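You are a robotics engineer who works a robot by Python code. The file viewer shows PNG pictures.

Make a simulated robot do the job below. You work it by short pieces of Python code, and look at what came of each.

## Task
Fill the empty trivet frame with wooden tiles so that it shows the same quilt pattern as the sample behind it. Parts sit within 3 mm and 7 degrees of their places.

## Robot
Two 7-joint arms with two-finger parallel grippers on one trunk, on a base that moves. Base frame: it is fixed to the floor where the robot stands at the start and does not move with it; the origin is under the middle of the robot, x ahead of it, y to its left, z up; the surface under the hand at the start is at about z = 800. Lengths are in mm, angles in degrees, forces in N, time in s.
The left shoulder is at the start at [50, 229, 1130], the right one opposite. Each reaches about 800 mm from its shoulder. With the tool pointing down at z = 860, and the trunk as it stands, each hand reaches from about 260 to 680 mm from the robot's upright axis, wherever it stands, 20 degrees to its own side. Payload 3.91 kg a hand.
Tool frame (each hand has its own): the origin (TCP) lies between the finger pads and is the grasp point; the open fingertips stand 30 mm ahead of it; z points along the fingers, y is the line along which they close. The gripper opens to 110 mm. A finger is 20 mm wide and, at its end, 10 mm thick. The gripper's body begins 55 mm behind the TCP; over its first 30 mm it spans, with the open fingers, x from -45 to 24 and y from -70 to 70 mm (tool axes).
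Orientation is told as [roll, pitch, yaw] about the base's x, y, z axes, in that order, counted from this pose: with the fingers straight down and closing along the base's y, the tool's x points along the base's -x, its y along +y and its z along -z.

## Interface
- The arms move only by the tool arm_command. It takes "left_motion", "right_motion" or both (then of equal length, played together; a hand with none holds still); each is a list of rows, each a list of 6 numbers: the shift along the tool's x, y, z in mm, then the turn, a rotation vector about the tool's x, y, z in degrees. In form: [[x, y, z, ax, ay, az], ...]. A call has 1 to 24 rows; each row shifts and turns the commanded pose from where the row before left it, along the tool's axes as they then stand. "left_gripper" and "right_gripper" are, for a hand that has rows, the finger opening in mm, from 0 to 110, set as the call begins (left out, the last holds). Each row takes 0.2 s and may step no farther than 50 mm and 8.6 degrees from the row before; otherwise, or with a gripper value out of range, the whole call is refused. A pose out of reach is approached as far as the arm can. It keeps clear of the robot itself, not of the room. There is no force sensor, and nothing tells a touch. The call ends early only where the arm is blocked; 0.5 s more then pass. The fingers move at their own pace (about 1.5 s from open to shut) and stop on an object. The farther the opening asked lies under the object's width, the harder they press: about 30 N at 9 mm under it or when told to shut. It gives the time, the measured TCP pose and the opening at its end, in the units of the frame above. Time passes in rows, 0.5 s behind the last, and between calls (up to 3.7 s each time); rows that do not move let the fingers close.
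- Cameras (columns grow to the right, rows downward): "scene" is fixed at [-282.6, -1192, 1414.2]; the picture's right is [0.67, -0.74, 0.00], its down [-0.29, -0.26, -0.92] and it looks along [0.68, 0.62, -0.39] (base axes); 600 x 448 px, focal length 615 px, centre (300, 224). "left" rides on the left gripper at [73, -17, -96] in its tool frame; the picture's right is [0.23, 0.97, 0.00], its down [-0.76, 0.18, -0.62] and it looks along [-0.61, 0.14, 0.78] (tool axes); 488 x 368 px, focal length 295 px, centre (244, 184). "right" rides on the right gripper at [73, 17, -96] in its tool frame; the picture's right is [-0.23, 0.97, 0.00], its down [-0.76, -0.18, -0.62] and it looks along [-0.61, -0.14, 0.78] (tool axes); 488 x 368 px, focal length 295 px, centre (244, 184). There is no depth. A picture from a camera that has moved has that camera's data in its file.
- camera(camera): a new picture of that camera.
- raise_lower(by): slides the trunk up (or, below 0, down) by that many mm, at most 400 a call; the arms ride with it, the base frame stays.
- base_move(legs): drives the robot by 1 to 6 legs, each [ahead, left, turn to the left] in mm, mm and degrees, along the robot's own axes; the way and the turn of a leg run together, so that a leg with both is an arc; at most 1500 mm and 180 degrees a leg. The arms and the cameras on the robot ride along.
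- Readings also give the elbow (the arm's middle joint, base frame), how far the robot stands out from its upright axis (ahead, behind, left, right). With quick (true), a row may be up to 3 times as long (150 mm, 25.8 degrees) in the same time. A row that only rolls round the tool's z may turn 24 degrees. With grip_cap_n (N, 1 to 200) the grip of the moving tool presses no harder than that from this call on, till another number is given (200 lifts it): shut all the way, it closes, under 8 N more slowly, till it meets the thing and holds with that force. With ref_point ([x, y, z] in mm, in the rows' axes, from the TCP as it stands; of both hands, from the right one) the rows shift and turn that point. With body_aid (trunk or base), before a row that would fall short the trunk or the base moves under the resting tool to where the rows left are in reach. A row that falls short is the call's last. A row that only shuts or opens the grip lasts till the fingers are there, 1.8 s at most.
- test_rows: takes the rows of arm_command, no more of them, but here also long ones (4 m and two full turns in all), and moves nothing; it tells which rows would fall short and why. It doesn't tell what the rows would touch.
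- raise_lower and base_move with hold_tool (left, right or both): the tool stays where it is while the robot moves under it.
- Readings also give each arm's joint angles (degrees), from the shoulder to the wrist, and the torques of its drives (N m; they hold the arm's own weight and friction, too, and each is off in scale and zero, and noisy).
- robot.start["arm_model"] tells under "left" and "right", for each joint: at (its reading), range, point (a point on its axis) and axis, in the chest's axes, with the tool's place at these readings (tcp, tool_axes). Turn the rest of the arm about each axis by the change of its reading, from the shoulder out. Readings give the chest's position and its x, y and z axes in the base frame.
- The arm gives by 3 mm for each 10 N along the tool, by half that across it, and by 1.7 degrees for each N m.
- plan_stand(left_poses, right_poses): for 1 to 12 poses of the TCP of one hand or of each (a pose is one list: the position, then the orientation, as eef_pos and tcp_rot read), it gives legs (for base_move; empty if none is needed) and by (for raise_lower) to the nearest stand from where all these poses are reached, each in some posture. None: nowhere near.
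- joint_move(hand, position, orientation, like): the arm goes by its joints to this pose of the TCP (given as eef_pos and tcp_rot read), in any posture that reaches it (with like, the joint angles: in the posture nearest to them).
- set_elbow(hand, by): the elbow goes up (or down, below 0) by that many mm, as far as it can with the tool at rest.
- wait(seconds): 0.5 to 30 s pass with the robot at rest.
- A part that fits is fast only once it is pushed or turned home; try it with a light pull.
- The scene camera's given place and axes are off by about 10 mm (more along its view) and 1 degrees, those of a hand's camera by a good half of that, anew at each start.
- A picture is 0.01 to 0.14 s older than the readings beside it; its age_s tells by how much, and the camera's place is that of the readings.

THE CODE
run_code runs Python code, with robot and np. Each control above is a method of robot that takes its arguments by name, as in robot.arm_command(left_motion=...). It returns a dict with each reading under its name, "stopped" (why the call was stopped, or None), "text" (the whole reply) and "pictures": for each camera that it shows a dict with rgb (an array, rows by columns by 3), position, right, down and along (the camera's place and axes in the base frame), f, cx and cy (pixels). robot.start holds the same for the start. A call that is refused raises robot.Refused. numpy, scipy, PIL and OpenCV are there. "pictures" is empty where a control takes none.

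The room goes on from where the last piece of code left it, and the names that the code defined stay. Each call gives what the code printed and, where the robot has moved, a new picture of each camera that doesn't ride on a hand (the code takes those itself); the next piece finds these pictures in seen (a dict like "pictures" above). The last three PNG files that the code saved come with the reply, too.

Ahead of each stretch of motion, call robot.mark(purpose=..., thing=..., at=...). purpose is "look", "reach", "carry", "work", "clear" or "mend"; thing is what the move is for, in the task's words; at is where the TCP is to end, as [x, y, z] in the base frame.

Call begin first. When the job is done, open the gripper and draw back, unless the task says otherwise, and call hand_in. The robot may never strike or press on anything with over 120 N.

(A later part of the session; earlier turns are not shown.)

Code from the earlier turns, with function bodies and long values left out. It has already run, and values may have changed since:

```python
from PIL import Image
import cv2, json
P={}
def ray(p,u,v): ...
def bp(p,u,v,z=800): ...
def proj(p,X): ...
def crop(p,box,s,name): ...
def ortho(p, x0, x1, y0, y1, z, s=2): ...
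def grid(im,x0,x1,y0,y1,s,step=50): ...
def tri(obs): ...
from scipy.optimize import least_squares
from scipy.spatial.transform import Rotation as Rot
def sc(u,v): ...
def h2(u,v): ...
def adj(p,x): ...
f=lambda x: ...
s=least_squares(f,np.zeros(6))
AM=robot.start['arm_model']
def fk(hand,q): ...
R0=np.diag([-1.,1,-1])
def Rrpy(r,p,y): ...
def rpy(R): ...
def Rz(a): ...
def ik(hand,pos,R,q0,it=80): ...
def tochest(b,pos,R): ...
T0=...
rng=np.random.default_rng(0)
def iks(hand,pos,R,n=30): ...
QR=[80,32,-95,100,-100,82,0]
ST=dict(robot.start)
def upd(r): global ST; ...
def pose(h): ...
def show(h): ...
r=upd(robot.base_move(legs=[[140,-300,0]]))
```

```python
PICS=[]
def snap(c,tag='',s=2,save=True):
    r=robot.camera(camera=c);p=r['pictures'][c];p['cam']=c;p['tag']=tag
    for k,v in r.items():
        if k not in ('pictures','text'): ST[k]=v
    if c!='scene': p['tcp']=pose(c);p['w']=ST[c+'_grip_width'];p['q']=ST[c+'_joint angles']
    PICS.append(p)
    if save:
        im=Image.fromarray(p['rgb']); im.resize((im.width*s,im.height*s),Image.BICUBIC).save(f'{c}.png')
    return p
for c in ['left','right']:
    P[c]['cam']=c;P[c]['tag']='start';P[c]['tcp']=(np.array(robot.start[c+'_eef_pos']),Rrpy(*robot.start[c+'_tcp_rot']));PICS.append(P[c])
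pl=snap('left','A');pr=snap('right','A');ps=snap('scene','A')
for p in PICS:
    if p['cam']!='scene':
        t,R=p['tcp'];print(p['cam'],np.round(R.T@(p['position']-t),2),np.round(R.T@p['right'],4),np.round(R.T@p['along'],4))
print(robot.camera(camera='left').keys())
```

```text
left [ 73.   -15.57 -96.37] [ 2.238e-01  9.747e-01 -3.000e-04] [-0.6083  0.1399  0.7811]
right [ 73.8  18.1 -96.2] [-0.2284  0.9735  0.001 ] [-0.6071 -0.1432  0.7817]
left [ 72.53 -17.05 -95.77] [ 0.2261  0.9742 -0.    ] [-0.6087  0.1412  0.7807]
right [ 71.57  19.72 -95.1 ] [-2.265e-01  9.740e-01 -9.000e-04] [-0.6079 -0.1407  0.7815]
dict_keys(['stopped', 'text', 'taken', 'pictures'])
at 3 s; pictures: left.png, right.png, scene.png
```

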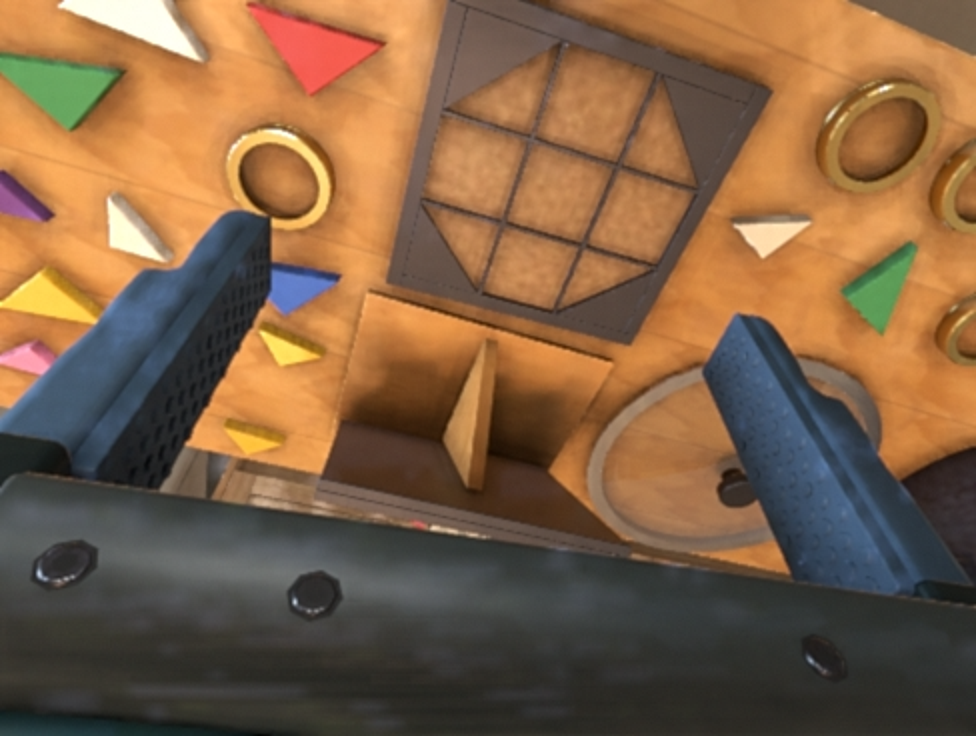

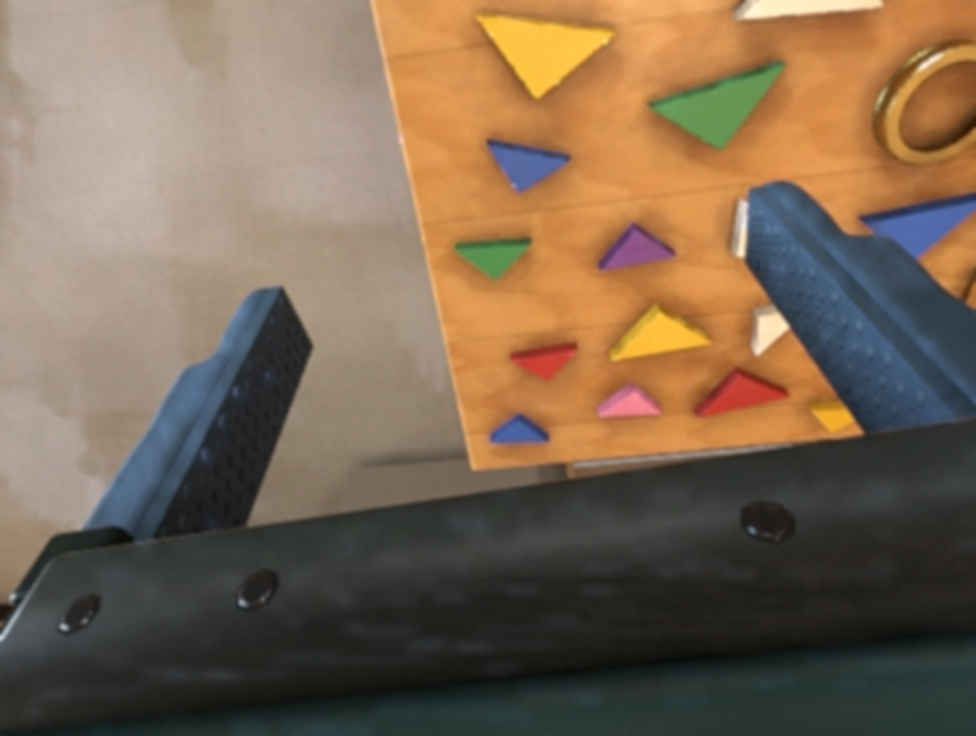

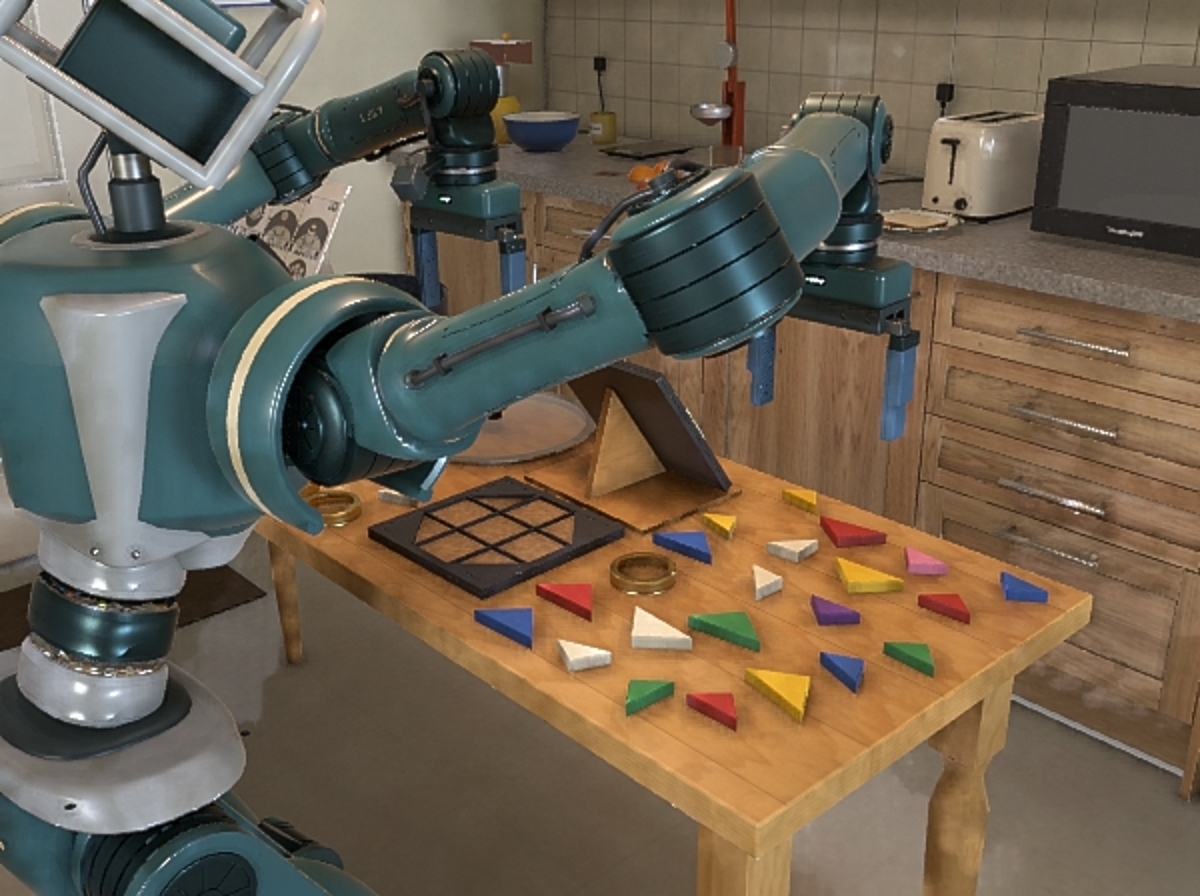

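```python
from scipy.spatial.transform import Slerp
from scipy.interpolate import PchipInterpolator
CMD={h:pose(h) for h in('left','right')}
def Rt(yaw,tilt=0,taz=0):
    # tool down with yaw; then leaned by tilt so that the fingers point toward azimuth taz
    ax=np.array([np.sin(np.radians(taz)),-np.cos(np.radians(taz)),0])
    return Rot.from_rotvec(ax*np.radians(tilt)).as_matrix()@Rz(yaw)@R0
def ytilt(R):
    # decompose to yaw and lean vector
    z=R[:,2];ax=np.cross([0,0,-1],z);s=np.linalg.norm(ax)
    rv=ax/s*np.arctan2(s,-z[2]) if s>1e-9 else np.zeros(3)
    M=Rot.from_rotvec(-rv).as_matrix()@R@R0.T
    return np.degrees(np.arctan2(M[1,0],M[0,0])),np.degrees(rv[:2])
YAW={'left':0.,'right':0.}
def curyaw(h):
    y,l=ytilt(CMD[h][1]);return y+360*np.round((YAW[h]-y)/360),l
def mkR(y,l): return Rot.from_rotvec(np.radians([l[0],l[1],0])).as_matrix()@Rz(y)@R0
def lean(tilt,az): return np.array([np.sin(np.radians(az)),-np.cos(np.radians(az))])*tilt
def path(h,wps,vmax=45,wmax=8.2,rad=25,ease=True,nmin=1):
    """wps: list of (pos,yaw[,lean]); corners rounded; returns list of 6-vectors (x,y,z,yaw,lx,ly)"""
    y0,l0=curyaw(h)
    K=[np.r_[CMD[h][0],y0,l0]]+[np.r_[w[0],w[1],(w[2] if len(w)>2 else (0,0))] for w in wps]
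    K=np.array(K,float)
    cost=lambda d:np.maximum(np.linalg.norm(d[...,:3],axis=-1)/vmax,np.linalg.norm(d[...,3:],axis=-1)/wmax)
    D=[K[0]]
    for i in range(1,len(K)-1):
        a=K[i-1]-K[i];b=K[i+1]-K[i]
        fa=min(.5,rad/max(np.linalg.norm(a[:3]),1e-6));fb=min(.5,rad/max(np.linalg.norm(b[:3]),1e-6))
        for t in np.linspace(0,1,12): D.append(K[i]+a*fa*(1-t)**2+b*fb*t**2)
    D.append(K[-1]);D=np.array(D)
    s=np.r_[0,np.cumsum(cost(np.diff(D,axis=0))+1e-9)];L=s[-1]
    if ease and L>1.0:
        n=max(int(np.ceil(L+1.0)),nmin);w=np.ones(n);w[0]=.6;w[-1]=.4
    else:
        n=max(int(np.ceil(L)),nmin);w=np.ones(n)
    ss=np.cumsum(w)/w.sum()*L
    return [np.array([np.interp(x,s,D[:,j]) for j in range(6)]) for x in ss]
def rows_of(h,pp):
    p,R=CMD[h];rows=[]
    for v in pp:
        Rn=mkR(v[3],v[4:6])
        rows.append([float(x) for x in np.r_[R.T@(v[:3]-p),np.degrees(Rot.from_matrix(R.T@Rn).as_rotvec())]])
        p,R=v[:3],Rn
    return rows
def test(h,pp):
    rows=rows_of(h,pp)
    if len(rows)>24:
        rows=rows_of(h,[pp[i] for i in np.unique(np.round(np.linspace(0,len(pp)-1,24)).astype(int))])
    r=robot.test_rows(**{h+'_motion':rows});print(len(pp),'rows:',r['text']);return r
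def run(h,pp,grip=None,quiet=False,**kw):
    n=int(np.ceil(len(pp)/24));k=int(np.ceil(len(pp)/n))
    for i in range(0,len(pp),k):
        seg=pp[i:i+k];a={h+'_motion':rows_of(h,seg)}
        if grip is not None and i==0: a[h+'_gripper']=float(grip)
        r=upd(robot.arm_command(**a,**kw))
        v=seg[-1];CMD[h]=(v[:3].copy(),mkR(v[3],v[4:6]));YAW[h]=v[3]
        t,R=pose(h);e=t-CMD[h][0];er=np.degrees(Rot.from_matrix(R@CMD[h][1].T).as_rotvec())
        if r.get('stopped') or np.linalg.norm(e)>6:
            print('!!',r['text']);CMD[h]=(t,R);YAW[h]=curyaw(h)[0];raise RuntimeError('stopped')
    if not quiet: show(h);print('  err',np.round(e,1),np.round(er,2))
    return r
Rl=mkR(170,lean(17,-10));print(Rl[:,2]); 
tcp=np.array([775,-245,1075.]);print('cam',tcp+Rl@[73,-17,-96],'wrist',tcp-190*Rl[:,2])
cam=dict(position=tcp+Rl@[73,-17,-96],right=Rl@[.2255,.9743,0],down=Rl@[-.7622,.176,-.6229],along=Rl@[-.6067,.141,.7822],f=294.6,cx=244,cy=184)
print(proj(cam,[[845,-375,805],[862,-165,805],[725,-365,975],[742,-155,975]])*2)
pp=path('left',[(tcp,170,lean(17,-10))]);r=test('left',pp)
```

```text
[ 0.28792992 -0.05076981 -0.95630476]
cam [ 819.06041922 -235.50678829 1188.14839102] wrist [ 720.2933149  -235.35373539 1256.69790363]
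[[678.31213973  95.08934198]
 [322.29573642  43.03018721]
 [758.00085078 391.72717652]
 [225.95617753 343.32064767]]
22 rows: every row is in reach
at 3 s; pictures: scene
```

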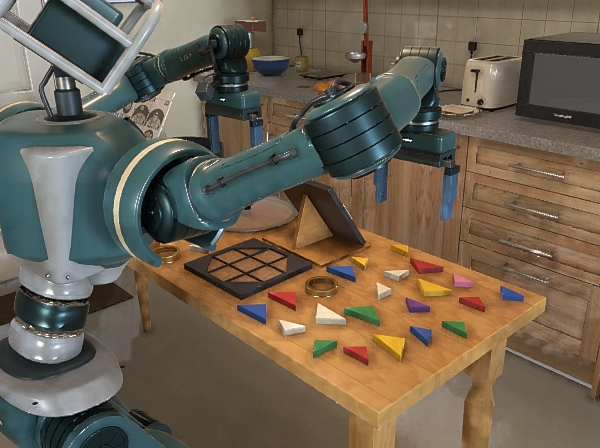

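```python
robot.mark(purpose='look',thing='sample',at=[775,-245,1075])
run('left',pp)
p=snap('left','sample',s=3)
```

```text
left t 8.2 [775.0, -247.1, 1076.4] [0.1, 17.3, 169.9] w 110.2 q [107.2, 7.4, -98.5, 50.5, -82.1, 81.6, 32.8] el [489.2, -48.0, 1217.4]
  err [ 0.  -2.1  1.4] [-0.15 -0.28 -0.13]
at 8 s; pictures: scene, left.png
```

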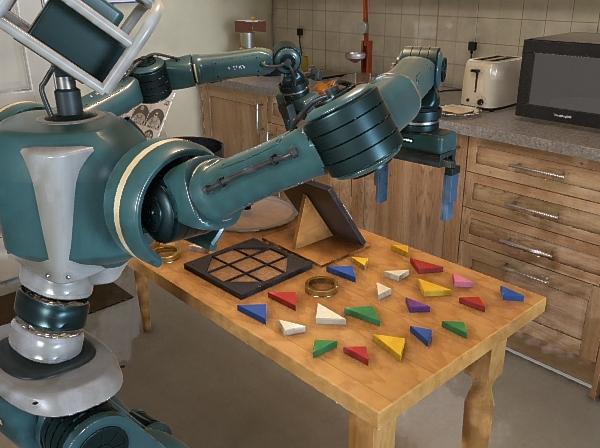

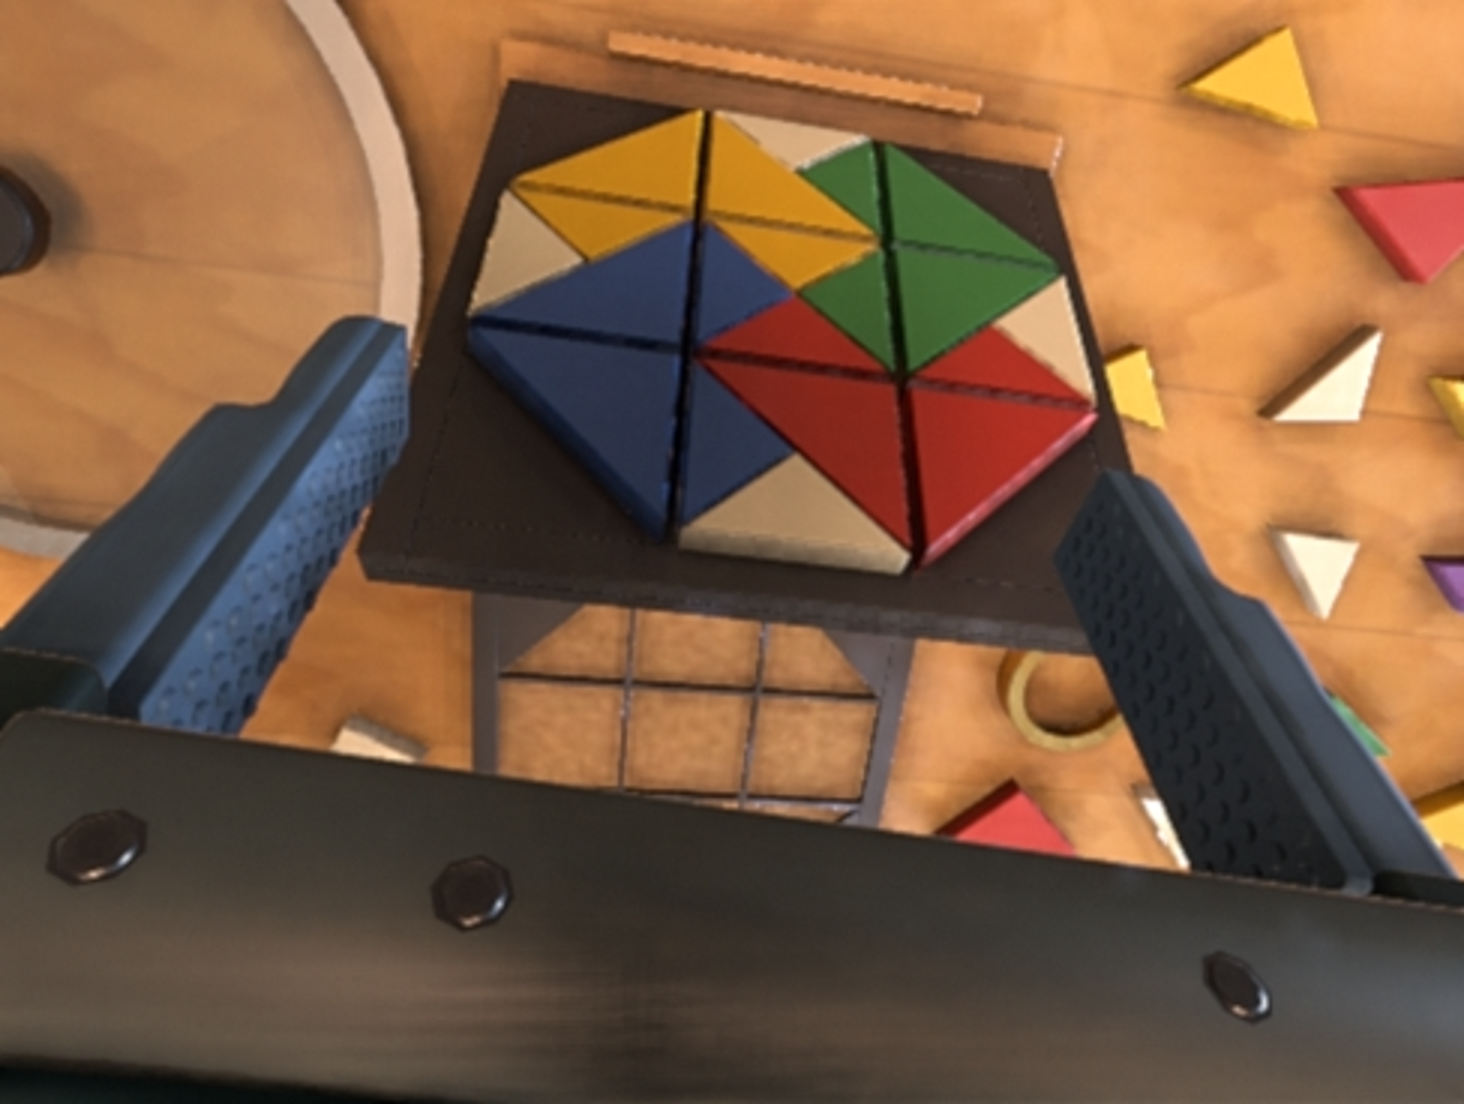

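```python
src=np.float32([[706,215],[886,243],[900,378],[690,346]])/3-1/3
dst=np.float32([[350,350],[600,350],[600,600],[350,600]])
H=cv2.getPerspectiveTransform(src,dst)
Image.fromarray(cv2.warpPerspective(p['rgb'],H,(950,950),flags=cv2.INTER_CUBIC)).save('a.png')
crop(pl,(185,0,425,180),6,'b.png')
crop(p,(140,130,380,290),6,'c.png')
```

```text
at 8 s; pictures: a.png, b.png, c.png
```

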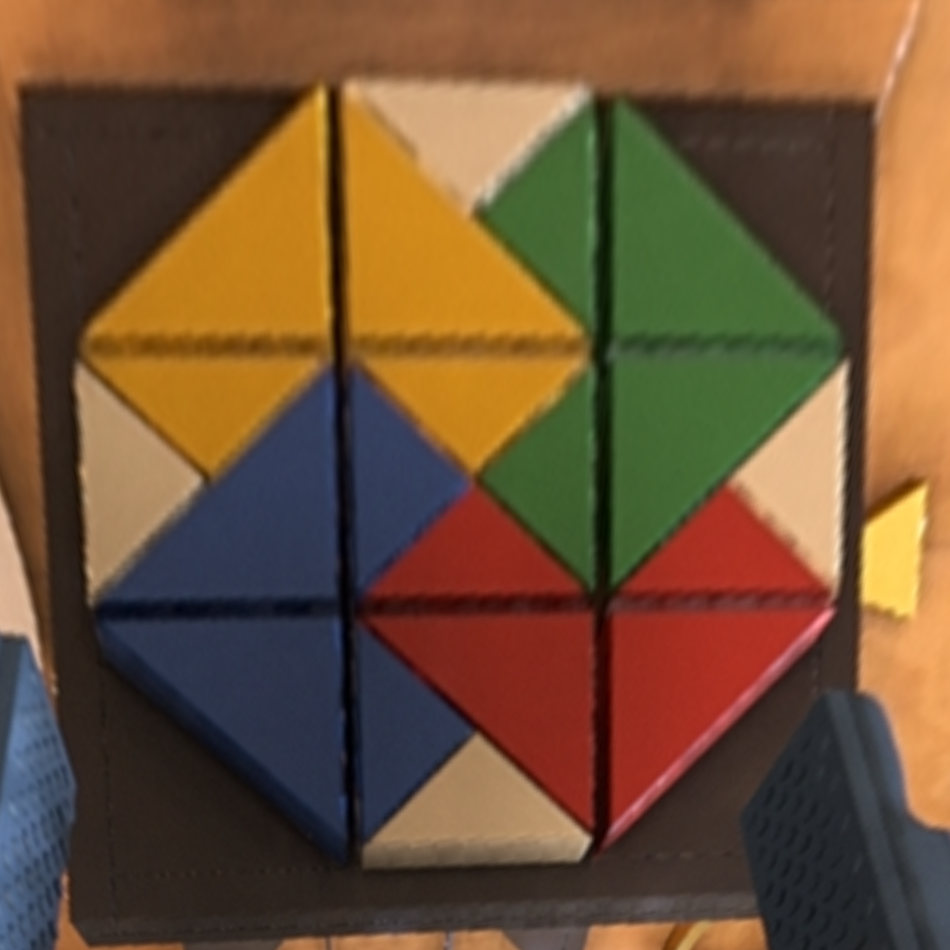

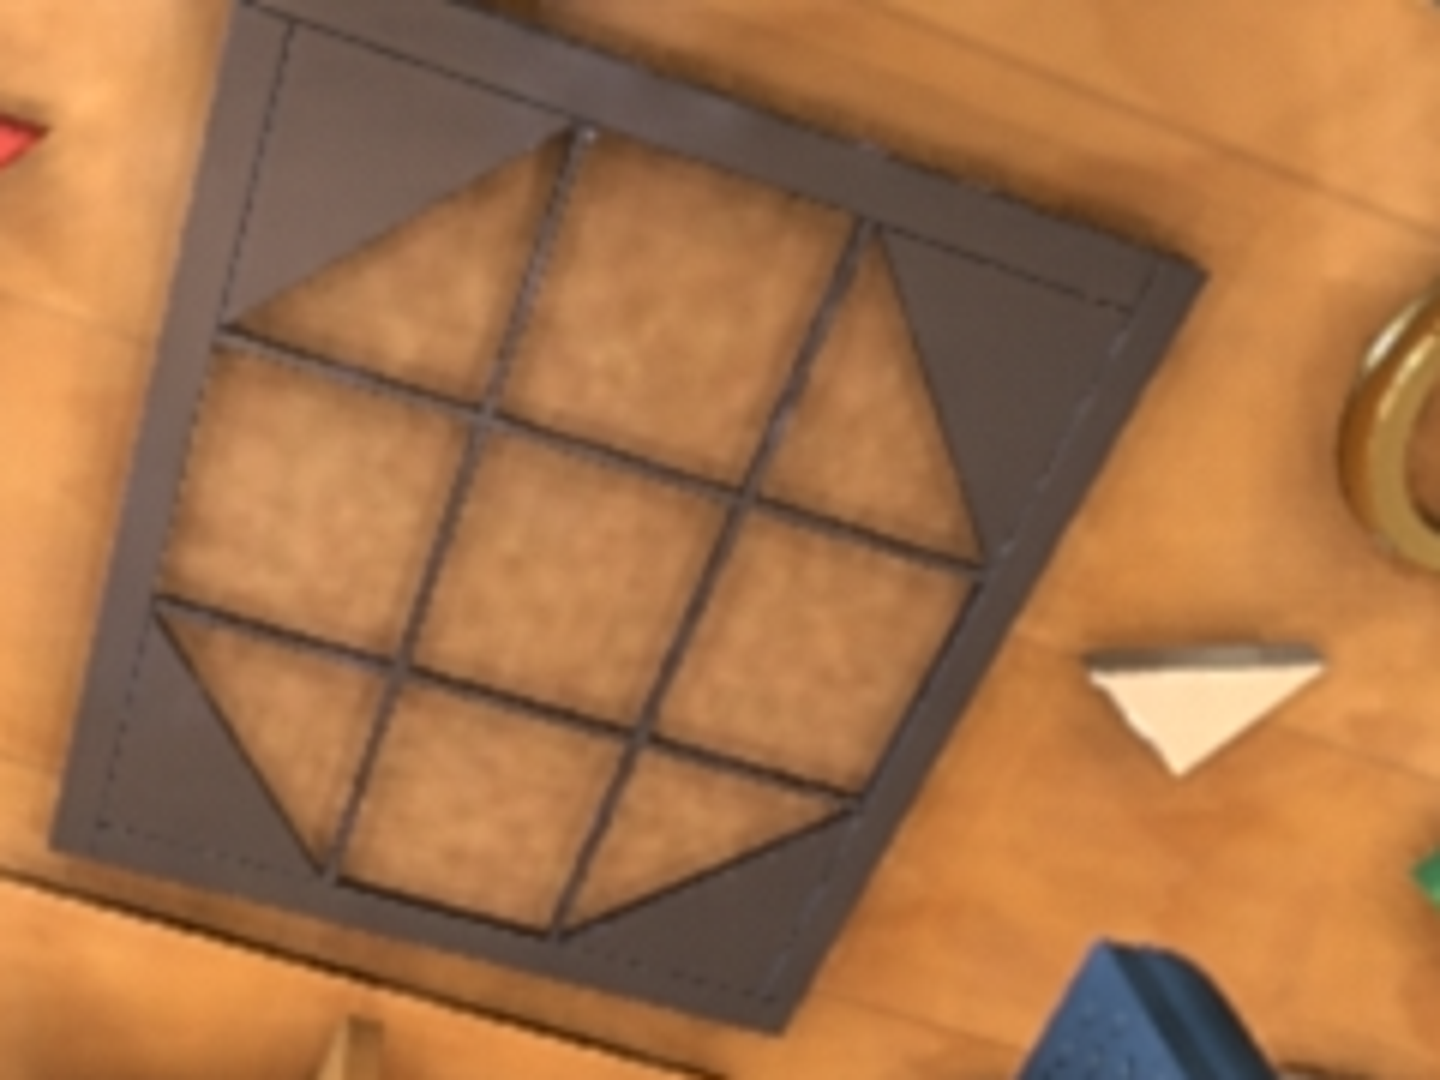

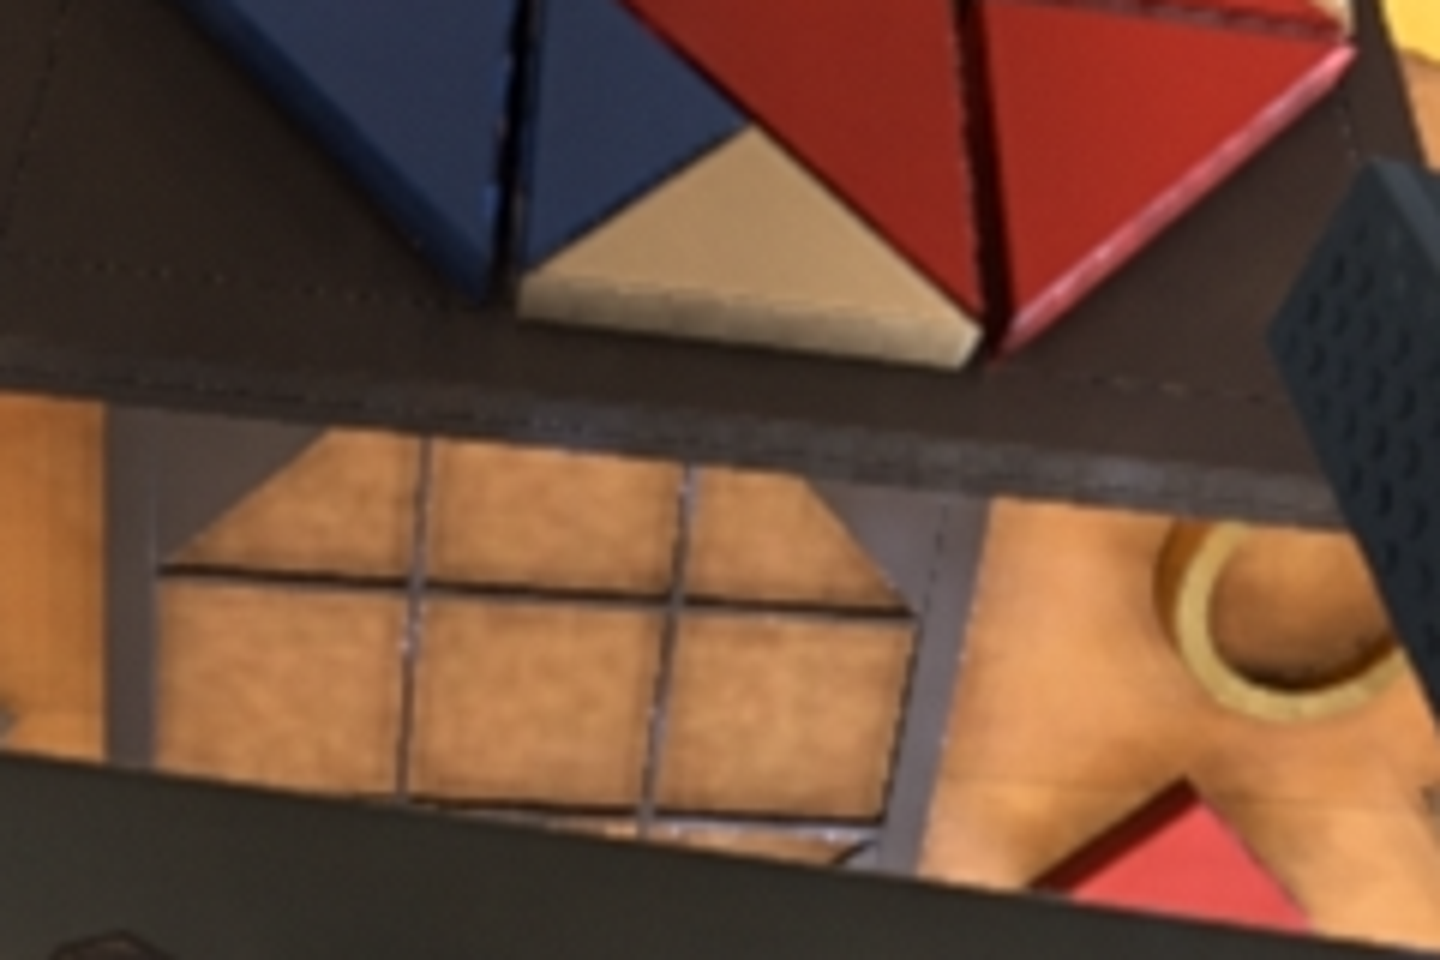

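```python
def nomcam(h):
    s=1 if h=='left' else -1
    al=np.array([-.6080,.1411*s,.7813]);al/=np.linalg.norm(al)
    ri=np.array([.2261*s,.9741,0]);ri-=al*(ri@al);ri/=np.linalg.norm(ri)
    return np.array([72.8,-17.0*s,-96.0]),np.stack([ri,np.cross(al,ri),al],1)
def mkcam(t,Rc,f=294.6,cx=244,cy=184,rgb=None): return dict(position=t,right=Rc[:,0],down=Rc[:,1],along=Rc[:,2],f=f,cx=cx,cy=cy,rgb=rgb)
def overlay(p,segs,box,s,name,cam=None,pts=None):
    cam=cam or p
    im=np.array(Image.fromarray(p['rgb']).crop(box).resize(((box[2]-box[0])*s,(box[3]-box[1])*s),Image.BICUBIC))
    f=lambda uv:tuple(int(round(x*16)) for x in ((uv-np.array(box[:2])+.5)*s-.5))
    for sg in segs:
        a,b=proj(cam,sg[0]),proj(cam,sg[1])
        if max(np.abs(a).max(),np.abs(b).max())>5000: continue
        cv2.line(im,f(a),f(b),sg[2] if len(sg)>2 else (0,255,255),1,cv2.LINE_AA,4)
    if pts is not None:
        for q in pts: cv2.circle(im,f(q),20,(255,0,255),-1,cv2.LINE_AA,4)
    if name: Image.fromarray(im).save(name)
    return im
def fsegs(w):
    S=[]
    for s in(-1,1):
        y=s*w/2;S+=[([10,y,30],[-10,y,30]),([10,y,30],[10,y,-30]),([-10,y,30],[-10,y,-30]),([10,y,30],[10,y+10*s,30]),([10,y+10*s,30],[10,y+10*s,10])]
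    return S
overlay(p,fsegs(110),(20,80,480,320),3,'a.png',mkcam(*nomcam('left')))
overlay(pr,fsegs(110),(20,70,480,310),3,'b.png',mkcam(*nomcam('right')))
```

```text
at 8 s; pictures: a.png, b.png
```

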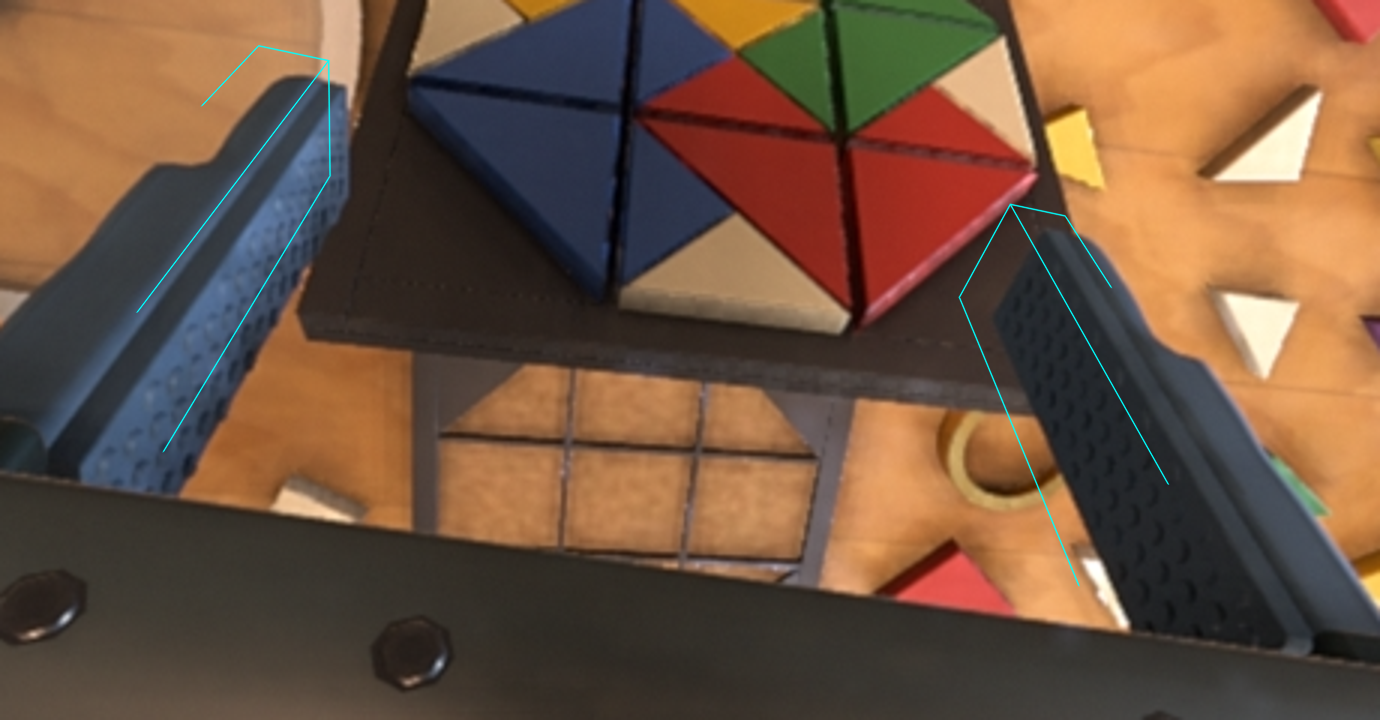

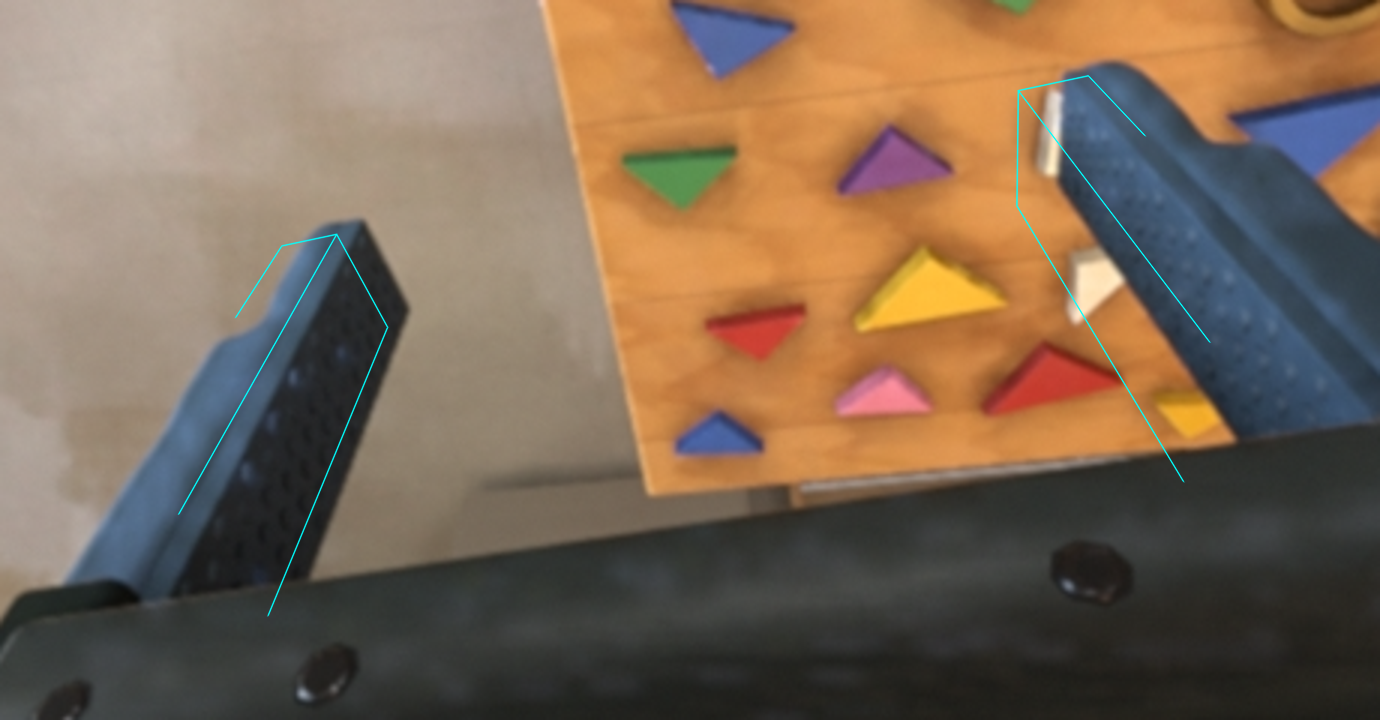

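```python
src_code = r'''
from scipy.ndimage import map_coordinates
def tilefrom(a,c,b):
    a,c,b=map(lambda q:np.array(q,float)[:2],(a,c,b));m=(a+b)/2;d=b-a;n=np.array([-d[1],d[0]]);n/=np.linalg.norm(n)
    if n@(c-m)<0:n=-n
    return [m[0],m[1],np.degrees(np.arctan2(n[1],n[0]))]
def tri2(x,y,th,a):
    n=np.array([np.cos(np.radians(th)),np.sin(np.radians(th))]);t=np.array([-n[1],n[0]]);m=np.array([x,y])
    return np.array([m-a*t,m+a*n,m+a*t])   # CCW
def f2w(G,uv):
    c,s=np.cos(np.radians(G['F'][2])),np.sin(np.radians(G['F'][2]));uv=np.asarray(uv,float)
    return np.stack([G['F'][0]+c*uv[...,0]-s*uv[...,1],G['F'][1]+s*uv[...,0]+c*uv[...,1]],-1)
def w2f(G,xy):
    c,s=np.cos(np.radians(G['F'][2])),np.sin(np.radians(G['F'][2]));d=np.asarray(xy,float)[...,:2]-G['F'][:2]
    return np.stack([c*d[...,0]+s*d[...,1],-s*d[...,0]+c*d[...,1]],-1)
def z3(xy,z): return np.c_[xy,np.full(len(xy),z)]
def frame_polys(G):
    Pp,wr,So,Si,dc=G['FD'][:5]
    out=f2w(G,[[-So,-So],[So,-So],[So,So],[-So,So]])
    a=Pp/2+wr/2;b=Pp/2-wr/2;pk=[]
    for k in range(4):
        c,s=[(1,0),(0,1),(-1,0),(0,-1)][k];M=np.array([[c,-s],[s,c]])
        pk.append(f2w(G,np.array([[a,-b],[Si,-b],[Si,b],[a,b]])@M.T))
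        pk.append(f2w(G,np.array([[a,a],[dc-a,a],[a,dc-a]])@M.T))
    pk.append(f2w(G,[[-b,-b],[b,-b],[b,b],[-b,b]]))
    return out,pk
def geom(G,obj):
    """top and bottom polygons of an object"""
    z0=G['z0'][0]
    if obj[0]=='T':
        k=obj[1];t=G['T'+k];xy=tri2(*t[:3],G['TD'][0 if k[0]=='L' else 1]);zb=z0+(G['FD'][6] if obj[2] else 0)
        return z3(xy,zb+G['TD'][2]),z3(xy,zb)
    out,pk=frame_polys(G)
    if obj[0]=='O': return z3(out,z0+G['FD'][5]),z3(out,z0)
    return z3(pk[obj[1]],z0+G['FD'][5]),z3(pk[obj[1]],z0+G['FD'][6])
def mount(G,h):
    t,Rc=nomcam(h);m=G['M'+h];return t+m[:3],Rot.from_rotvec(np.radians(m[3:6])).as_matrix()@Rc
def toolpose(G,i):
    p=PICS[i];t,R=p['tcp'];d=G.get('D%d'%i,np.zeros(6))
    return t+d[:3],Rot.from_rotvec(np.radians(d[3:])).as_matrix()@R
def camof(G,i):
    p=PICS[i]
    if p['cam']=='scene':
        q=adj(p,G['Ms']);q['cx']=299.5;q['cy']=223.5;return q
    t,R=toolpose(G,i);mt,mR=mount(G,p['cam'])
    return mkcam(t+R@mt,R@mR,294.6,243.5,183.5,p['rgb'])
def samp(im,uv):
    sh=uv.shape[:-1];uv=uv.reshape(-1,1,2).astype(np.float32);o=[]
    for j in range(0,len(uv),30000): o.append(cv2.remap(im,uv[j:j+30000,:,0],uv[j:j+30000,:,1],cv2.INTER_CUBIC,borderMode=cv2.BORDER_REPLICATE))
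    return np.concatenate(o).reshape(*sh,3)
def fimg(p):
    if 'F' not in p: p['F']=p['rgb'].astype(np.float32)
    return p['F']
def find_edges(p,uv,n,rng_=2.5,half=1.5,dvec=None,minc=18):
    """uv: points on the predicted edge, n: unit normal in px. Returns offsets, ok, colours on the -n and +n side"""
    im=fimg(p);t=np.array([-n[1],n[0]]);ss=np.arange(-rng_-2,rng_+2.01,.25)
    pts=uv[:,None,None,:]+ss[None,:,None,None]*n+np.linspace(-half,half,5)[None,None,:,None]*t
    pr=samp(im,pts).mean(2)
    g=(pr[:,6:]-pr[:,:-6]);sg=ss[3:-3]
    mag=np.linalg.norm(g,axis=-1) if dvec is None else g@dvec
    w=np.where(np.abs(sg)<=rng_,1-.25*(sg/rng_)**2,0)
    j=np.clip(np.argmax(mag*w,1),1,len(sg)-2);I=np.arange(len(uv))
    for _ in range(3):
        j=np.clip(j+(mag[I,j+1]>mag[I,j]).astype(int)-(mag[I,j-1]>mag[I,j]).astype(int),1,len(sg)-2)
    a,b,c=mag[I,j-1],mag[I,j],mag[I,j+1];den=a-2*b+c
    off=sg[j]+.25*np.clip(.5*(a-c)/np.where(np.abs(den)<1e-6,-1e-6,den),-1,1)
    ok=(b>minc)&(np.abs(off)<rng_)&(den<0)
    jj=j+3
    return off,ok,pr[I,np.clip(jj-7,0,len(ss)-1)],pr[I,np.clip(jj+7,0,len(ss)-1)]
def gripmask(G,p):
    """pixels hidden by the hand"""
    if p['cam']=='scene': return np.zeros(p['rgb'].shape[:2],np.uint8)
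    h=p['cam'];cam=mkcam(*mount(G,h),294.6,243.5,183.5);m=np.zeros((368,488),np.uint8);w=p.get('w',110)
    for s in(-1,1):
        for (za,zb,th,xx) in((31,3,11,11),(8,-50,20,12)):
            V=np.array([[x,s*(w/2+y),z] for x in(-xx,xx) for y in(-.7,th) for z in(za,zb)])
            cv2.fillConvexPoly(m,cv2.convexHull(np.round(proj(cam,V)).astype(np.int32)),1)
    b=[[0,232],[488,297],[488,368],[0,368]] if h=='left' else [[0,277],[488,207],[488,368],[0,368]]
    cv2.fillPoly(m,[np.array(b,np.int32)],1)
    return cv2.dilate(m,np.ones((5,5),np.uint8))
def iswood(c):
    r,g,b=c[...,0],c[...,1]+1e-3,c[...,2]
    return (r>70)&(r/g>1.22)&(r/g<1.95)&(b/g>.33)&(b/g<.78)
def cls(c,k):
    r,g,b=c[...,0]+1e-3,c[...,1]+1e-3,c[...,2]+1e-3
    return {'b':b>r*1.05,'r':r>g*1.9,'g':g>r*1.0,'y':(b<g*.5)&(r<g*1.5),'w':(b>g*.66)&(r<g*1.28),'p':(b>g*1.0),'F':(r<150)&(b>g*.7)}[k]
def measure(G,i,objs,rng_=2.5,step=4,mask=None,wood=True):
    p=PICS[i];cam=camof(G,i);C=cam['position'];M=[];H,W=p['rgb'].shape[:2]
    gm=gripmask(G,p)
    if mask is not None: gm=gm|mask
    if 'mask' in p: gm=gm|p['mask']
    for obj in objs:
        top,bot=geom(G,obj);n=len(top)
        if ((top-C)@cam['along']).min()<40: continue
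        for e in range(n):
            A,B=top[e],top[(e+1)%n];d=B-A;out=np.array([d[1],-d[0],0]);out/=np.linalg.norm(out)
            if obj[0]=='P': out=-out
            vis=(C-A)@out>0
            wpx=np.linalg.norm(proj(cam,(A+B)/2)-proj(cam,(bot[e]+bot[(e+1)%n])/2))
            levels=[1] if vis else [0]
            for lv in levels:
                Pq=(top,bot)[lv];A,B=Pq[e],Pq[(e+1)%n];a,b=proj(cam,A),proj(cam,B);L=np.linalg.norm(b-a)
                if L<10: continue
                t=(b-a)/L;nn=np.array([-t[1],t[0]])
                if nn@(proj(cam,(A+B)/2+out)-proj(cam,(A+B)/2))<0: nn=-nn
                mg=max(3.5,.12*L) if obj[0]!='P' else max(5,.15*L)
                s=np.arange(mg,L-mg+.01,step)
                if not len(s): continue
                uv=a+s[:,None]*t
                k=(uv[:,0]>5)&(uv[:,0]<W-6)&(uv[:,1]>4)&(uv[:,1]<H-5)
                uv=uv[k]
                if len(uv): uv=uv[gm[np.round(uv[:,1]).astype(int),np.round(uv[:,0]).astype(int)]==0]
                if not len(uv): continue
                kc=obj[1][1] if obj[0]=='T' else 'F'
                dv={'F':[.85,.5,.1],'b':[.8,.35,-.45],'g':[.95,.1,0.05],'r':[-.2,.95,.15],'y':[-.1,-.5,.85],'w':[.35,-.1,-.93],'p':[.5,.4,-.75]}[kc]
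                dv=np.array(dv)/np.linalg.norm(dv)
                off,ok,ci,co=find_edges(p,uv,nn,rng_,dvec=dv,minc=8)
                ok&=cls(ci,kc)
                if wood: ok&=iswood(co)
                if ok.sum()>=2: M.append((i,obj,e,lv,uv[ok]+off[ok,None]*nn,nn))
    return M
def resid(G,M):
    cams={};geo={};out=[]
    for i,obj,e,lv,uv,nn in M:
        if i not in cams: cams[i]=camof(G,i)
        if obj not in geo: geo[obj]=geom(G,obj)
        Pq=geo[obj][lv];ab=proj(cams[i],Pq[[e,(e+1)%len(Pq)]]);t=ab[1]-ab[0];t/=np.linalg.norm(t);n=np.array([-t[1],t[0]])
        if n@nn<0:n=-n
        out.append((uv-ab[0])@n)
    return out
def solve(G,keys,fun,pri,loss=1.0,verbose=0,nfev=30):
    x0=np.concatenate([G[k] for k in keys]);sz=np.cumsum([0]+[len(G[k]) for k in keys])
    def mk(x):
        g=dict(G)
        for j,k in enumerate(keys): g[k]=x[sz[j]:sz[j+1]]
        return g
    def f(x):
        g=mk(x);r=fun(g);r=np.sign(r)*np.sqrt(2*loss**2*(np.sqrt(1+(r/loss)**2)-1))
        return np.concatenate([r]+[(g[k]-pri[k][0])/pri[k][1] for k in keys if k in pri])
    s=least_squares(lambda d:f(x0+d),np.zeros(len(x0)),diff_step=None,max_nfev=nfev,jac=lambda d:numjac(f,x0+d))
    try: sd=np.sqrt(np.diag(np.linalg.inv(s.jac.T@s.jac)))
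    except Exception: sd=np.full(len(x0),np.nan)
    return mk(x0+s.x),{k:sd[sz[j]:sz[j+1]] for j,k in enumerate(keys)}
def numjac(f,x,h=1e-3):
    f0=f(x);J=np.empty((len(f0),len(x)))
    for j in range(len(x)):
        y=x.copy();y[j]+=h;J[:,j]=(f(y)-f0)/h
    return J
def objsegs(G,objs,col=(0,255,255)):
    S=[]
    for o in objs:
        top,bot=geom(G,o);n=len(top)
        for e in range(n): S+=[(top[e],top[(e+1)%n],col),(bot[e],bot[(e+1)%n],(255,255,255))]
    return S
'''
exec(src_code)
o2w=lambda c,r:(930-r/1.6,80-c/1.6)
TI={'Lb1':[(712,815),(775,750),(840,815)],'Lr1':[(727,686),(795,628),(855,690)],'Lw1':[(902,635),(957,705),(1030,655)],'Lg1':[(988,603),(1047,538),(1110,592)],
'Ly1':[(1150,678),(1228,630),(1262,708)],'Lb2':[(750,410),(815,347),(880,412)],'Ly2':[(1057,275),(1118,342),(1178,277)],'Lr2':[(945,152),(1010,205),(1072,143)],
'sw1':[(878,797),(930,818),(965,768)],'sg1':[(1090,770),(1038,810),(1075,855)],'sr1':[(1123,782),(1168,740),(1207,783)],'sb1':[(1207,565),(1262,540),(1282,597)],
'sg2':[(1267,477),(1313,440),(1342,485)],'sr2':[(1232,307),(1277,265),(1312,308)],'sb2':[(1298,143),(1322,198),(1375,160)],'sw2':[(963,393),(1025,400),(1015,458)],
'sw3':[(932,308),(990,308),(990,242)],'sy1':[(770,288),(820,255),(845,310)],'sy2':[(823,100),(872,63),(900,115)],'sp1':[(1098,418),(1138,460),(1183,418)],'sp2':[(1128,163),(1158,212),(1207,172)]}
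G={'T'+k:np.array(tilefrom(*[o2w(*q) for q in v])) for k,v in TI.items()}
G['Tsw4']=np.array(tilefrom(*[bp(P['left'],*h2(*q),803) for q in[(311,305),(352,334),(383,302)]]))
G['TLg2']=np.array(tilefrom(*[bp(P['left'],*h2(*q),803) for q in[(487,322),(447,363),(495,396)]]))
TN=[k[1:] for k in G]
G.update(F=np.array([565,-240,-4.5]),FD=np.array([62,3,104,91.5,123,10,6.]),TD=np.array([40,28,11.]),z0=np.array([793.]),Mleft=np.zeros(6),Mright=np.zeros(6),Ms=s.x.copy())
P['scene']['cam']='scene';P['scene']['tag']='start';PICS.append(P['scene'])
for i,q in enumerate(PICS): print(i,q['cam'],q['tag'])
z3_=lambda u,v,ox,oy,s_:((u+.5)/s_-.5+ox,(v+.5)/s_-.5+oy)
# hand-picked points: fingertips
FP={'left':[([10,-55,30],z3_(346,88,20,80,3)),([-10,-55,30],z3_(348,203,20,80,3)),([10,55,30],z3_(1047,229,20,80,3)),([-10,55,30],z3_(995,317,20,80,3))],
'right':[([10,-55,30],z3_(362,219,20,70,3)),([-10,-55,30],z3_(410,310,20,70,3)),([10,55,30],z3_(1062,73,20,70,3)),([-10,55,30],z3_(1058,184,20,70,3))]}
# grid crossings (frame u = +x, v = +y)
XP=[(2,(-.5,-.5),z3_(485,414,185,0,6)),(2,(-.5,.5),z3_(745,497,185,0,6)),(2,(.5,-.5),z3_(401,667,185,0,6)),(2,(.5,.5),z3_(639,737,185,0,6)),
(5,(.5,.5),z3_(417,582,140,130,6)),(5,(.5,-.5),z3_(677,597,140,130,6)),(5,(-.5,-.5),z3_(648,818,140,130,6)),
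(0,(-.5,-.5),h2(97,238)),(0,(.5,-.5),h2(106,305)),(1,(-.5,-.5),h2(721,252)),(1,(.5,-.5),h2(716,321)),
(6,(-.5,-.5),z3_(428,615,160,150,5)),(6,(-.5,.5),z3_(338,572,160,150,5)),(6,(.5,.5),z3_(446,531,160,150,5)),(6,(.5,-.5),z3_(538,571,160,150,5))]
TP=[(1,'Lb1',1,h2(524,203)),(1,'Lr1',1,h2(529,296)),(2,'Lr1',1,h2(311,96)),(3,'Lg1',1,h2(722,149)),(2,'Lg1',1,h2(70,131)),(1,'Lg1',1,h2(368,386)),(3,'Ly1',1,h2(538,100)),(3,'sb1',1,h2(520,193)),(3,'sg2',1,h2(496,280)),(3,'sr2',1,h2(548,380)),
(0,'sw4',1,h2(352,334)),(2,'sw4',1,h2(763,258)),(2,'Lb2',1,h2(287,315)),(1,'Lb2',1,h2(549,450)),(2,'sy1',1,h2(282,366)),(5,'sy2',1,z3_(1286,26,0,0,3)),(2,'sy2',1,h2(255,456)),
(6,'Lb1',1,sc(184,296)),(6,'Lr1',1,sc(303,249)),(6,'Lb2',1,sc(533,144)),(6,'Lg1',1,sc(612,304)),(6,'Ly1',1,sc(741,433)),(6,'sb1',1,sc(848,398)),(6,'sg2',1,sc(980,365)),(6,'sr2',1,sc(1036,267)),(6,'sy2',1,sc(752,60)),(6,'sy1',1,sc(593,112)),(6,'sw4',1,z3_(228,465,160,150,5))]
def fpts(g):
    r=[]
    for h in FP:
        cam=mkcam(*mount(g,h),294.6,243.5,183.5)
        for X,uv in FP[h]: r+=list((proj(cam,X)-uv)/1.0)
    return np.array(r)
def ptsres(g):
    r=[];cams={i:camof(g,i) for i in(0,1,2,3,5,6)}
    for i,c,uv in XP: r+=list(proj(cams[i],np.r_[f2w(g,np.array(c)*g['FD'][0]),g['z0'][0]+g['FD'][5]])-uv)
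    for i,k,v,uv in TP: r+=list(proj(cams[i],geom(g,('T',k,0))[0][v])-uv)
    return np.r_[np.array(r)/.7,fpts(g)]
PRI={'Mleft':(0,np.array([5,5,5,.6,.6,.6])),'Mright':(0,np.array([5,5,5,.6,.6,.6])),'Ms':(0,np.array([12,12,12,1,1,1.])),'FD':(G['FD'].copy(),np.array([3,1,4,4,4,2,2.])),'TD':(G['TD'].copy(),np.array([2,2,2.]))}
for k in TN: PRI['T'+k]=(G['T'+k].copy(),np.array([15,15,3.]))
for i in (0,1,2,3,5): G['D%d'%i]=np.zeros(6);PRI['D%d'%i]=(0,np.array([.6,.6,.6,.1,.1,.1]))
keys=['Mleft','Mright','Ms','F','FD','z0']+['D%d'%i for i in(0,1,2,3,5)]+sorted({'T'+t[1] for t in TP})
G,sd=solve(G,keys,ptsres,PRI,loss=2)
np.set_printoptions(precision=2,suppress=True,linewidth=160)
for k in keys: print(k,G[k],sd[k])
print(np.round(ptsres(G),1))
```

```text
0 left start
1 right start
2 left A
3 right A
4 scene A
5 left sample
6 scene start
Mleft [ 0.52 -2.9   5.98  0.45 -0.01  0.61] [0.54 0.45 0.56 0.13 0.16 0.13]
Mright [-1.68 -6.98  1.01 -0.25 -0.15 -0.18] [0.62 0.69 0.63 0.22 0.22 0.17]
Ms [ 1.24  0.49  3.6   1.22 -0.05 -0.12] [5.42 4.74 5.51 0.18 0.24 0.22]
F [ 570.11 -244.51   -3.82] [0.68 0.68 0.45]
FD [ 63.23   3.   104.    91.5  123.     8.71   6.  ] [0.52 1.   4.   4.   4.   0.92 2.  ]
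z0 [799.1] [1.51]
D0 [-0.02  0.13 -0.05  0.03  0.01  0.  ] [0.57 0.57 0.58 0.09 0.09 0.09]
D1 [ 0.02 -0.01  0.09 -0.   -0.02 -0.02] [0.57 0.57 0.58 0.09 0.09 0.1 ]
D2 [-0.03 -0.17  0.17 -0.02  0.01 -0.09] [0.55 0.55 0.57 0.09 0.09 0.09]
D3 [-0.07  0.19 -0.09  0.03  0.02  0.03] [0.57 0.57 0.59 0.1  0.09 0.1 ]
D5 [ 0.06 -0.1  -0.12  0.01  0.01  0.11] [0.59 0.58 0.58 0.1  0.1  0.09]
TLb1 [ 425.28 -409.59   -0.13] [1.2  2.38 2.97]
TLb2 [ 675.9  -432.06   -0.96] [1.49 2.38 2.97]
TLg1 [ 558.83 -577.8     5.09] [1.12 2.39 2.97]
TLr1 [ 501.22 -418.1    -1.89] [1.01 2.3  2.97]
TLy1 [ 503.19 -676.65  -15.03] [1.42 2.43 2.97]
Tsb1 [ 572.57 -697.85  -23.06] [1.58 2.   2.99]
Tsg2 [ 634.38 -736.95   -6.11] [1.74 2.17 2.99]
Tsr2 [ 740.14 -715.63   -0.73] [2.17 2.28 2.99]
Tsw4 [555.4  -88.16  15.67] [1.24 1.78 2.99]
Tsy1 [ 744.16 -427.91  -16.4 ] [1.78 1.93 2.99]
Tsy2 [ 864.15 -459.61  -11.04] [1.36 2.01 2.99]
[ 0.3  0.5  0.5 -0.1  0.1  0.8  0.8  0.1  0.6  0.8  0.3  0.9  0.7 -1.   0.2 -0.8  0.1  0.4  0.5 -0.3 -0.8  0.2  0.2  0.2  0.8  0.1  0.5 -0.2 -0.5  0.1  0.1
 -0.1  0.7  0.3 -0.7 -0.3 -0.2  0.1  0.4  0.1 -0.6 -0.2 -0.1 -0.1  0.3 -0.2 -0.   0.4  0.7 -0.6  0.   0.4 -0.  -0.2 -0.6  0.1 -0.1  0.4 -0.1  0.1 -1.1 -0.8
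 -2.7 -1.4  0.2  0.2 -0.4 -0.5 -1.2 -0.6 -0.2 -0.4 -0.  -0.2  0.5  0.2 -0.4  0.6  1.   0.2 -0.3  0.2 -0.1  0.  -0.1  0.   0.3 -0.4  0.  -0.2  0.1 -0.4 -0.7
  1.6 -0.1 -0.6  0.4  1.  -0.  -1.3 -0.6  1.3]
at 8 s; pictures: none, as the robot has not moved
```

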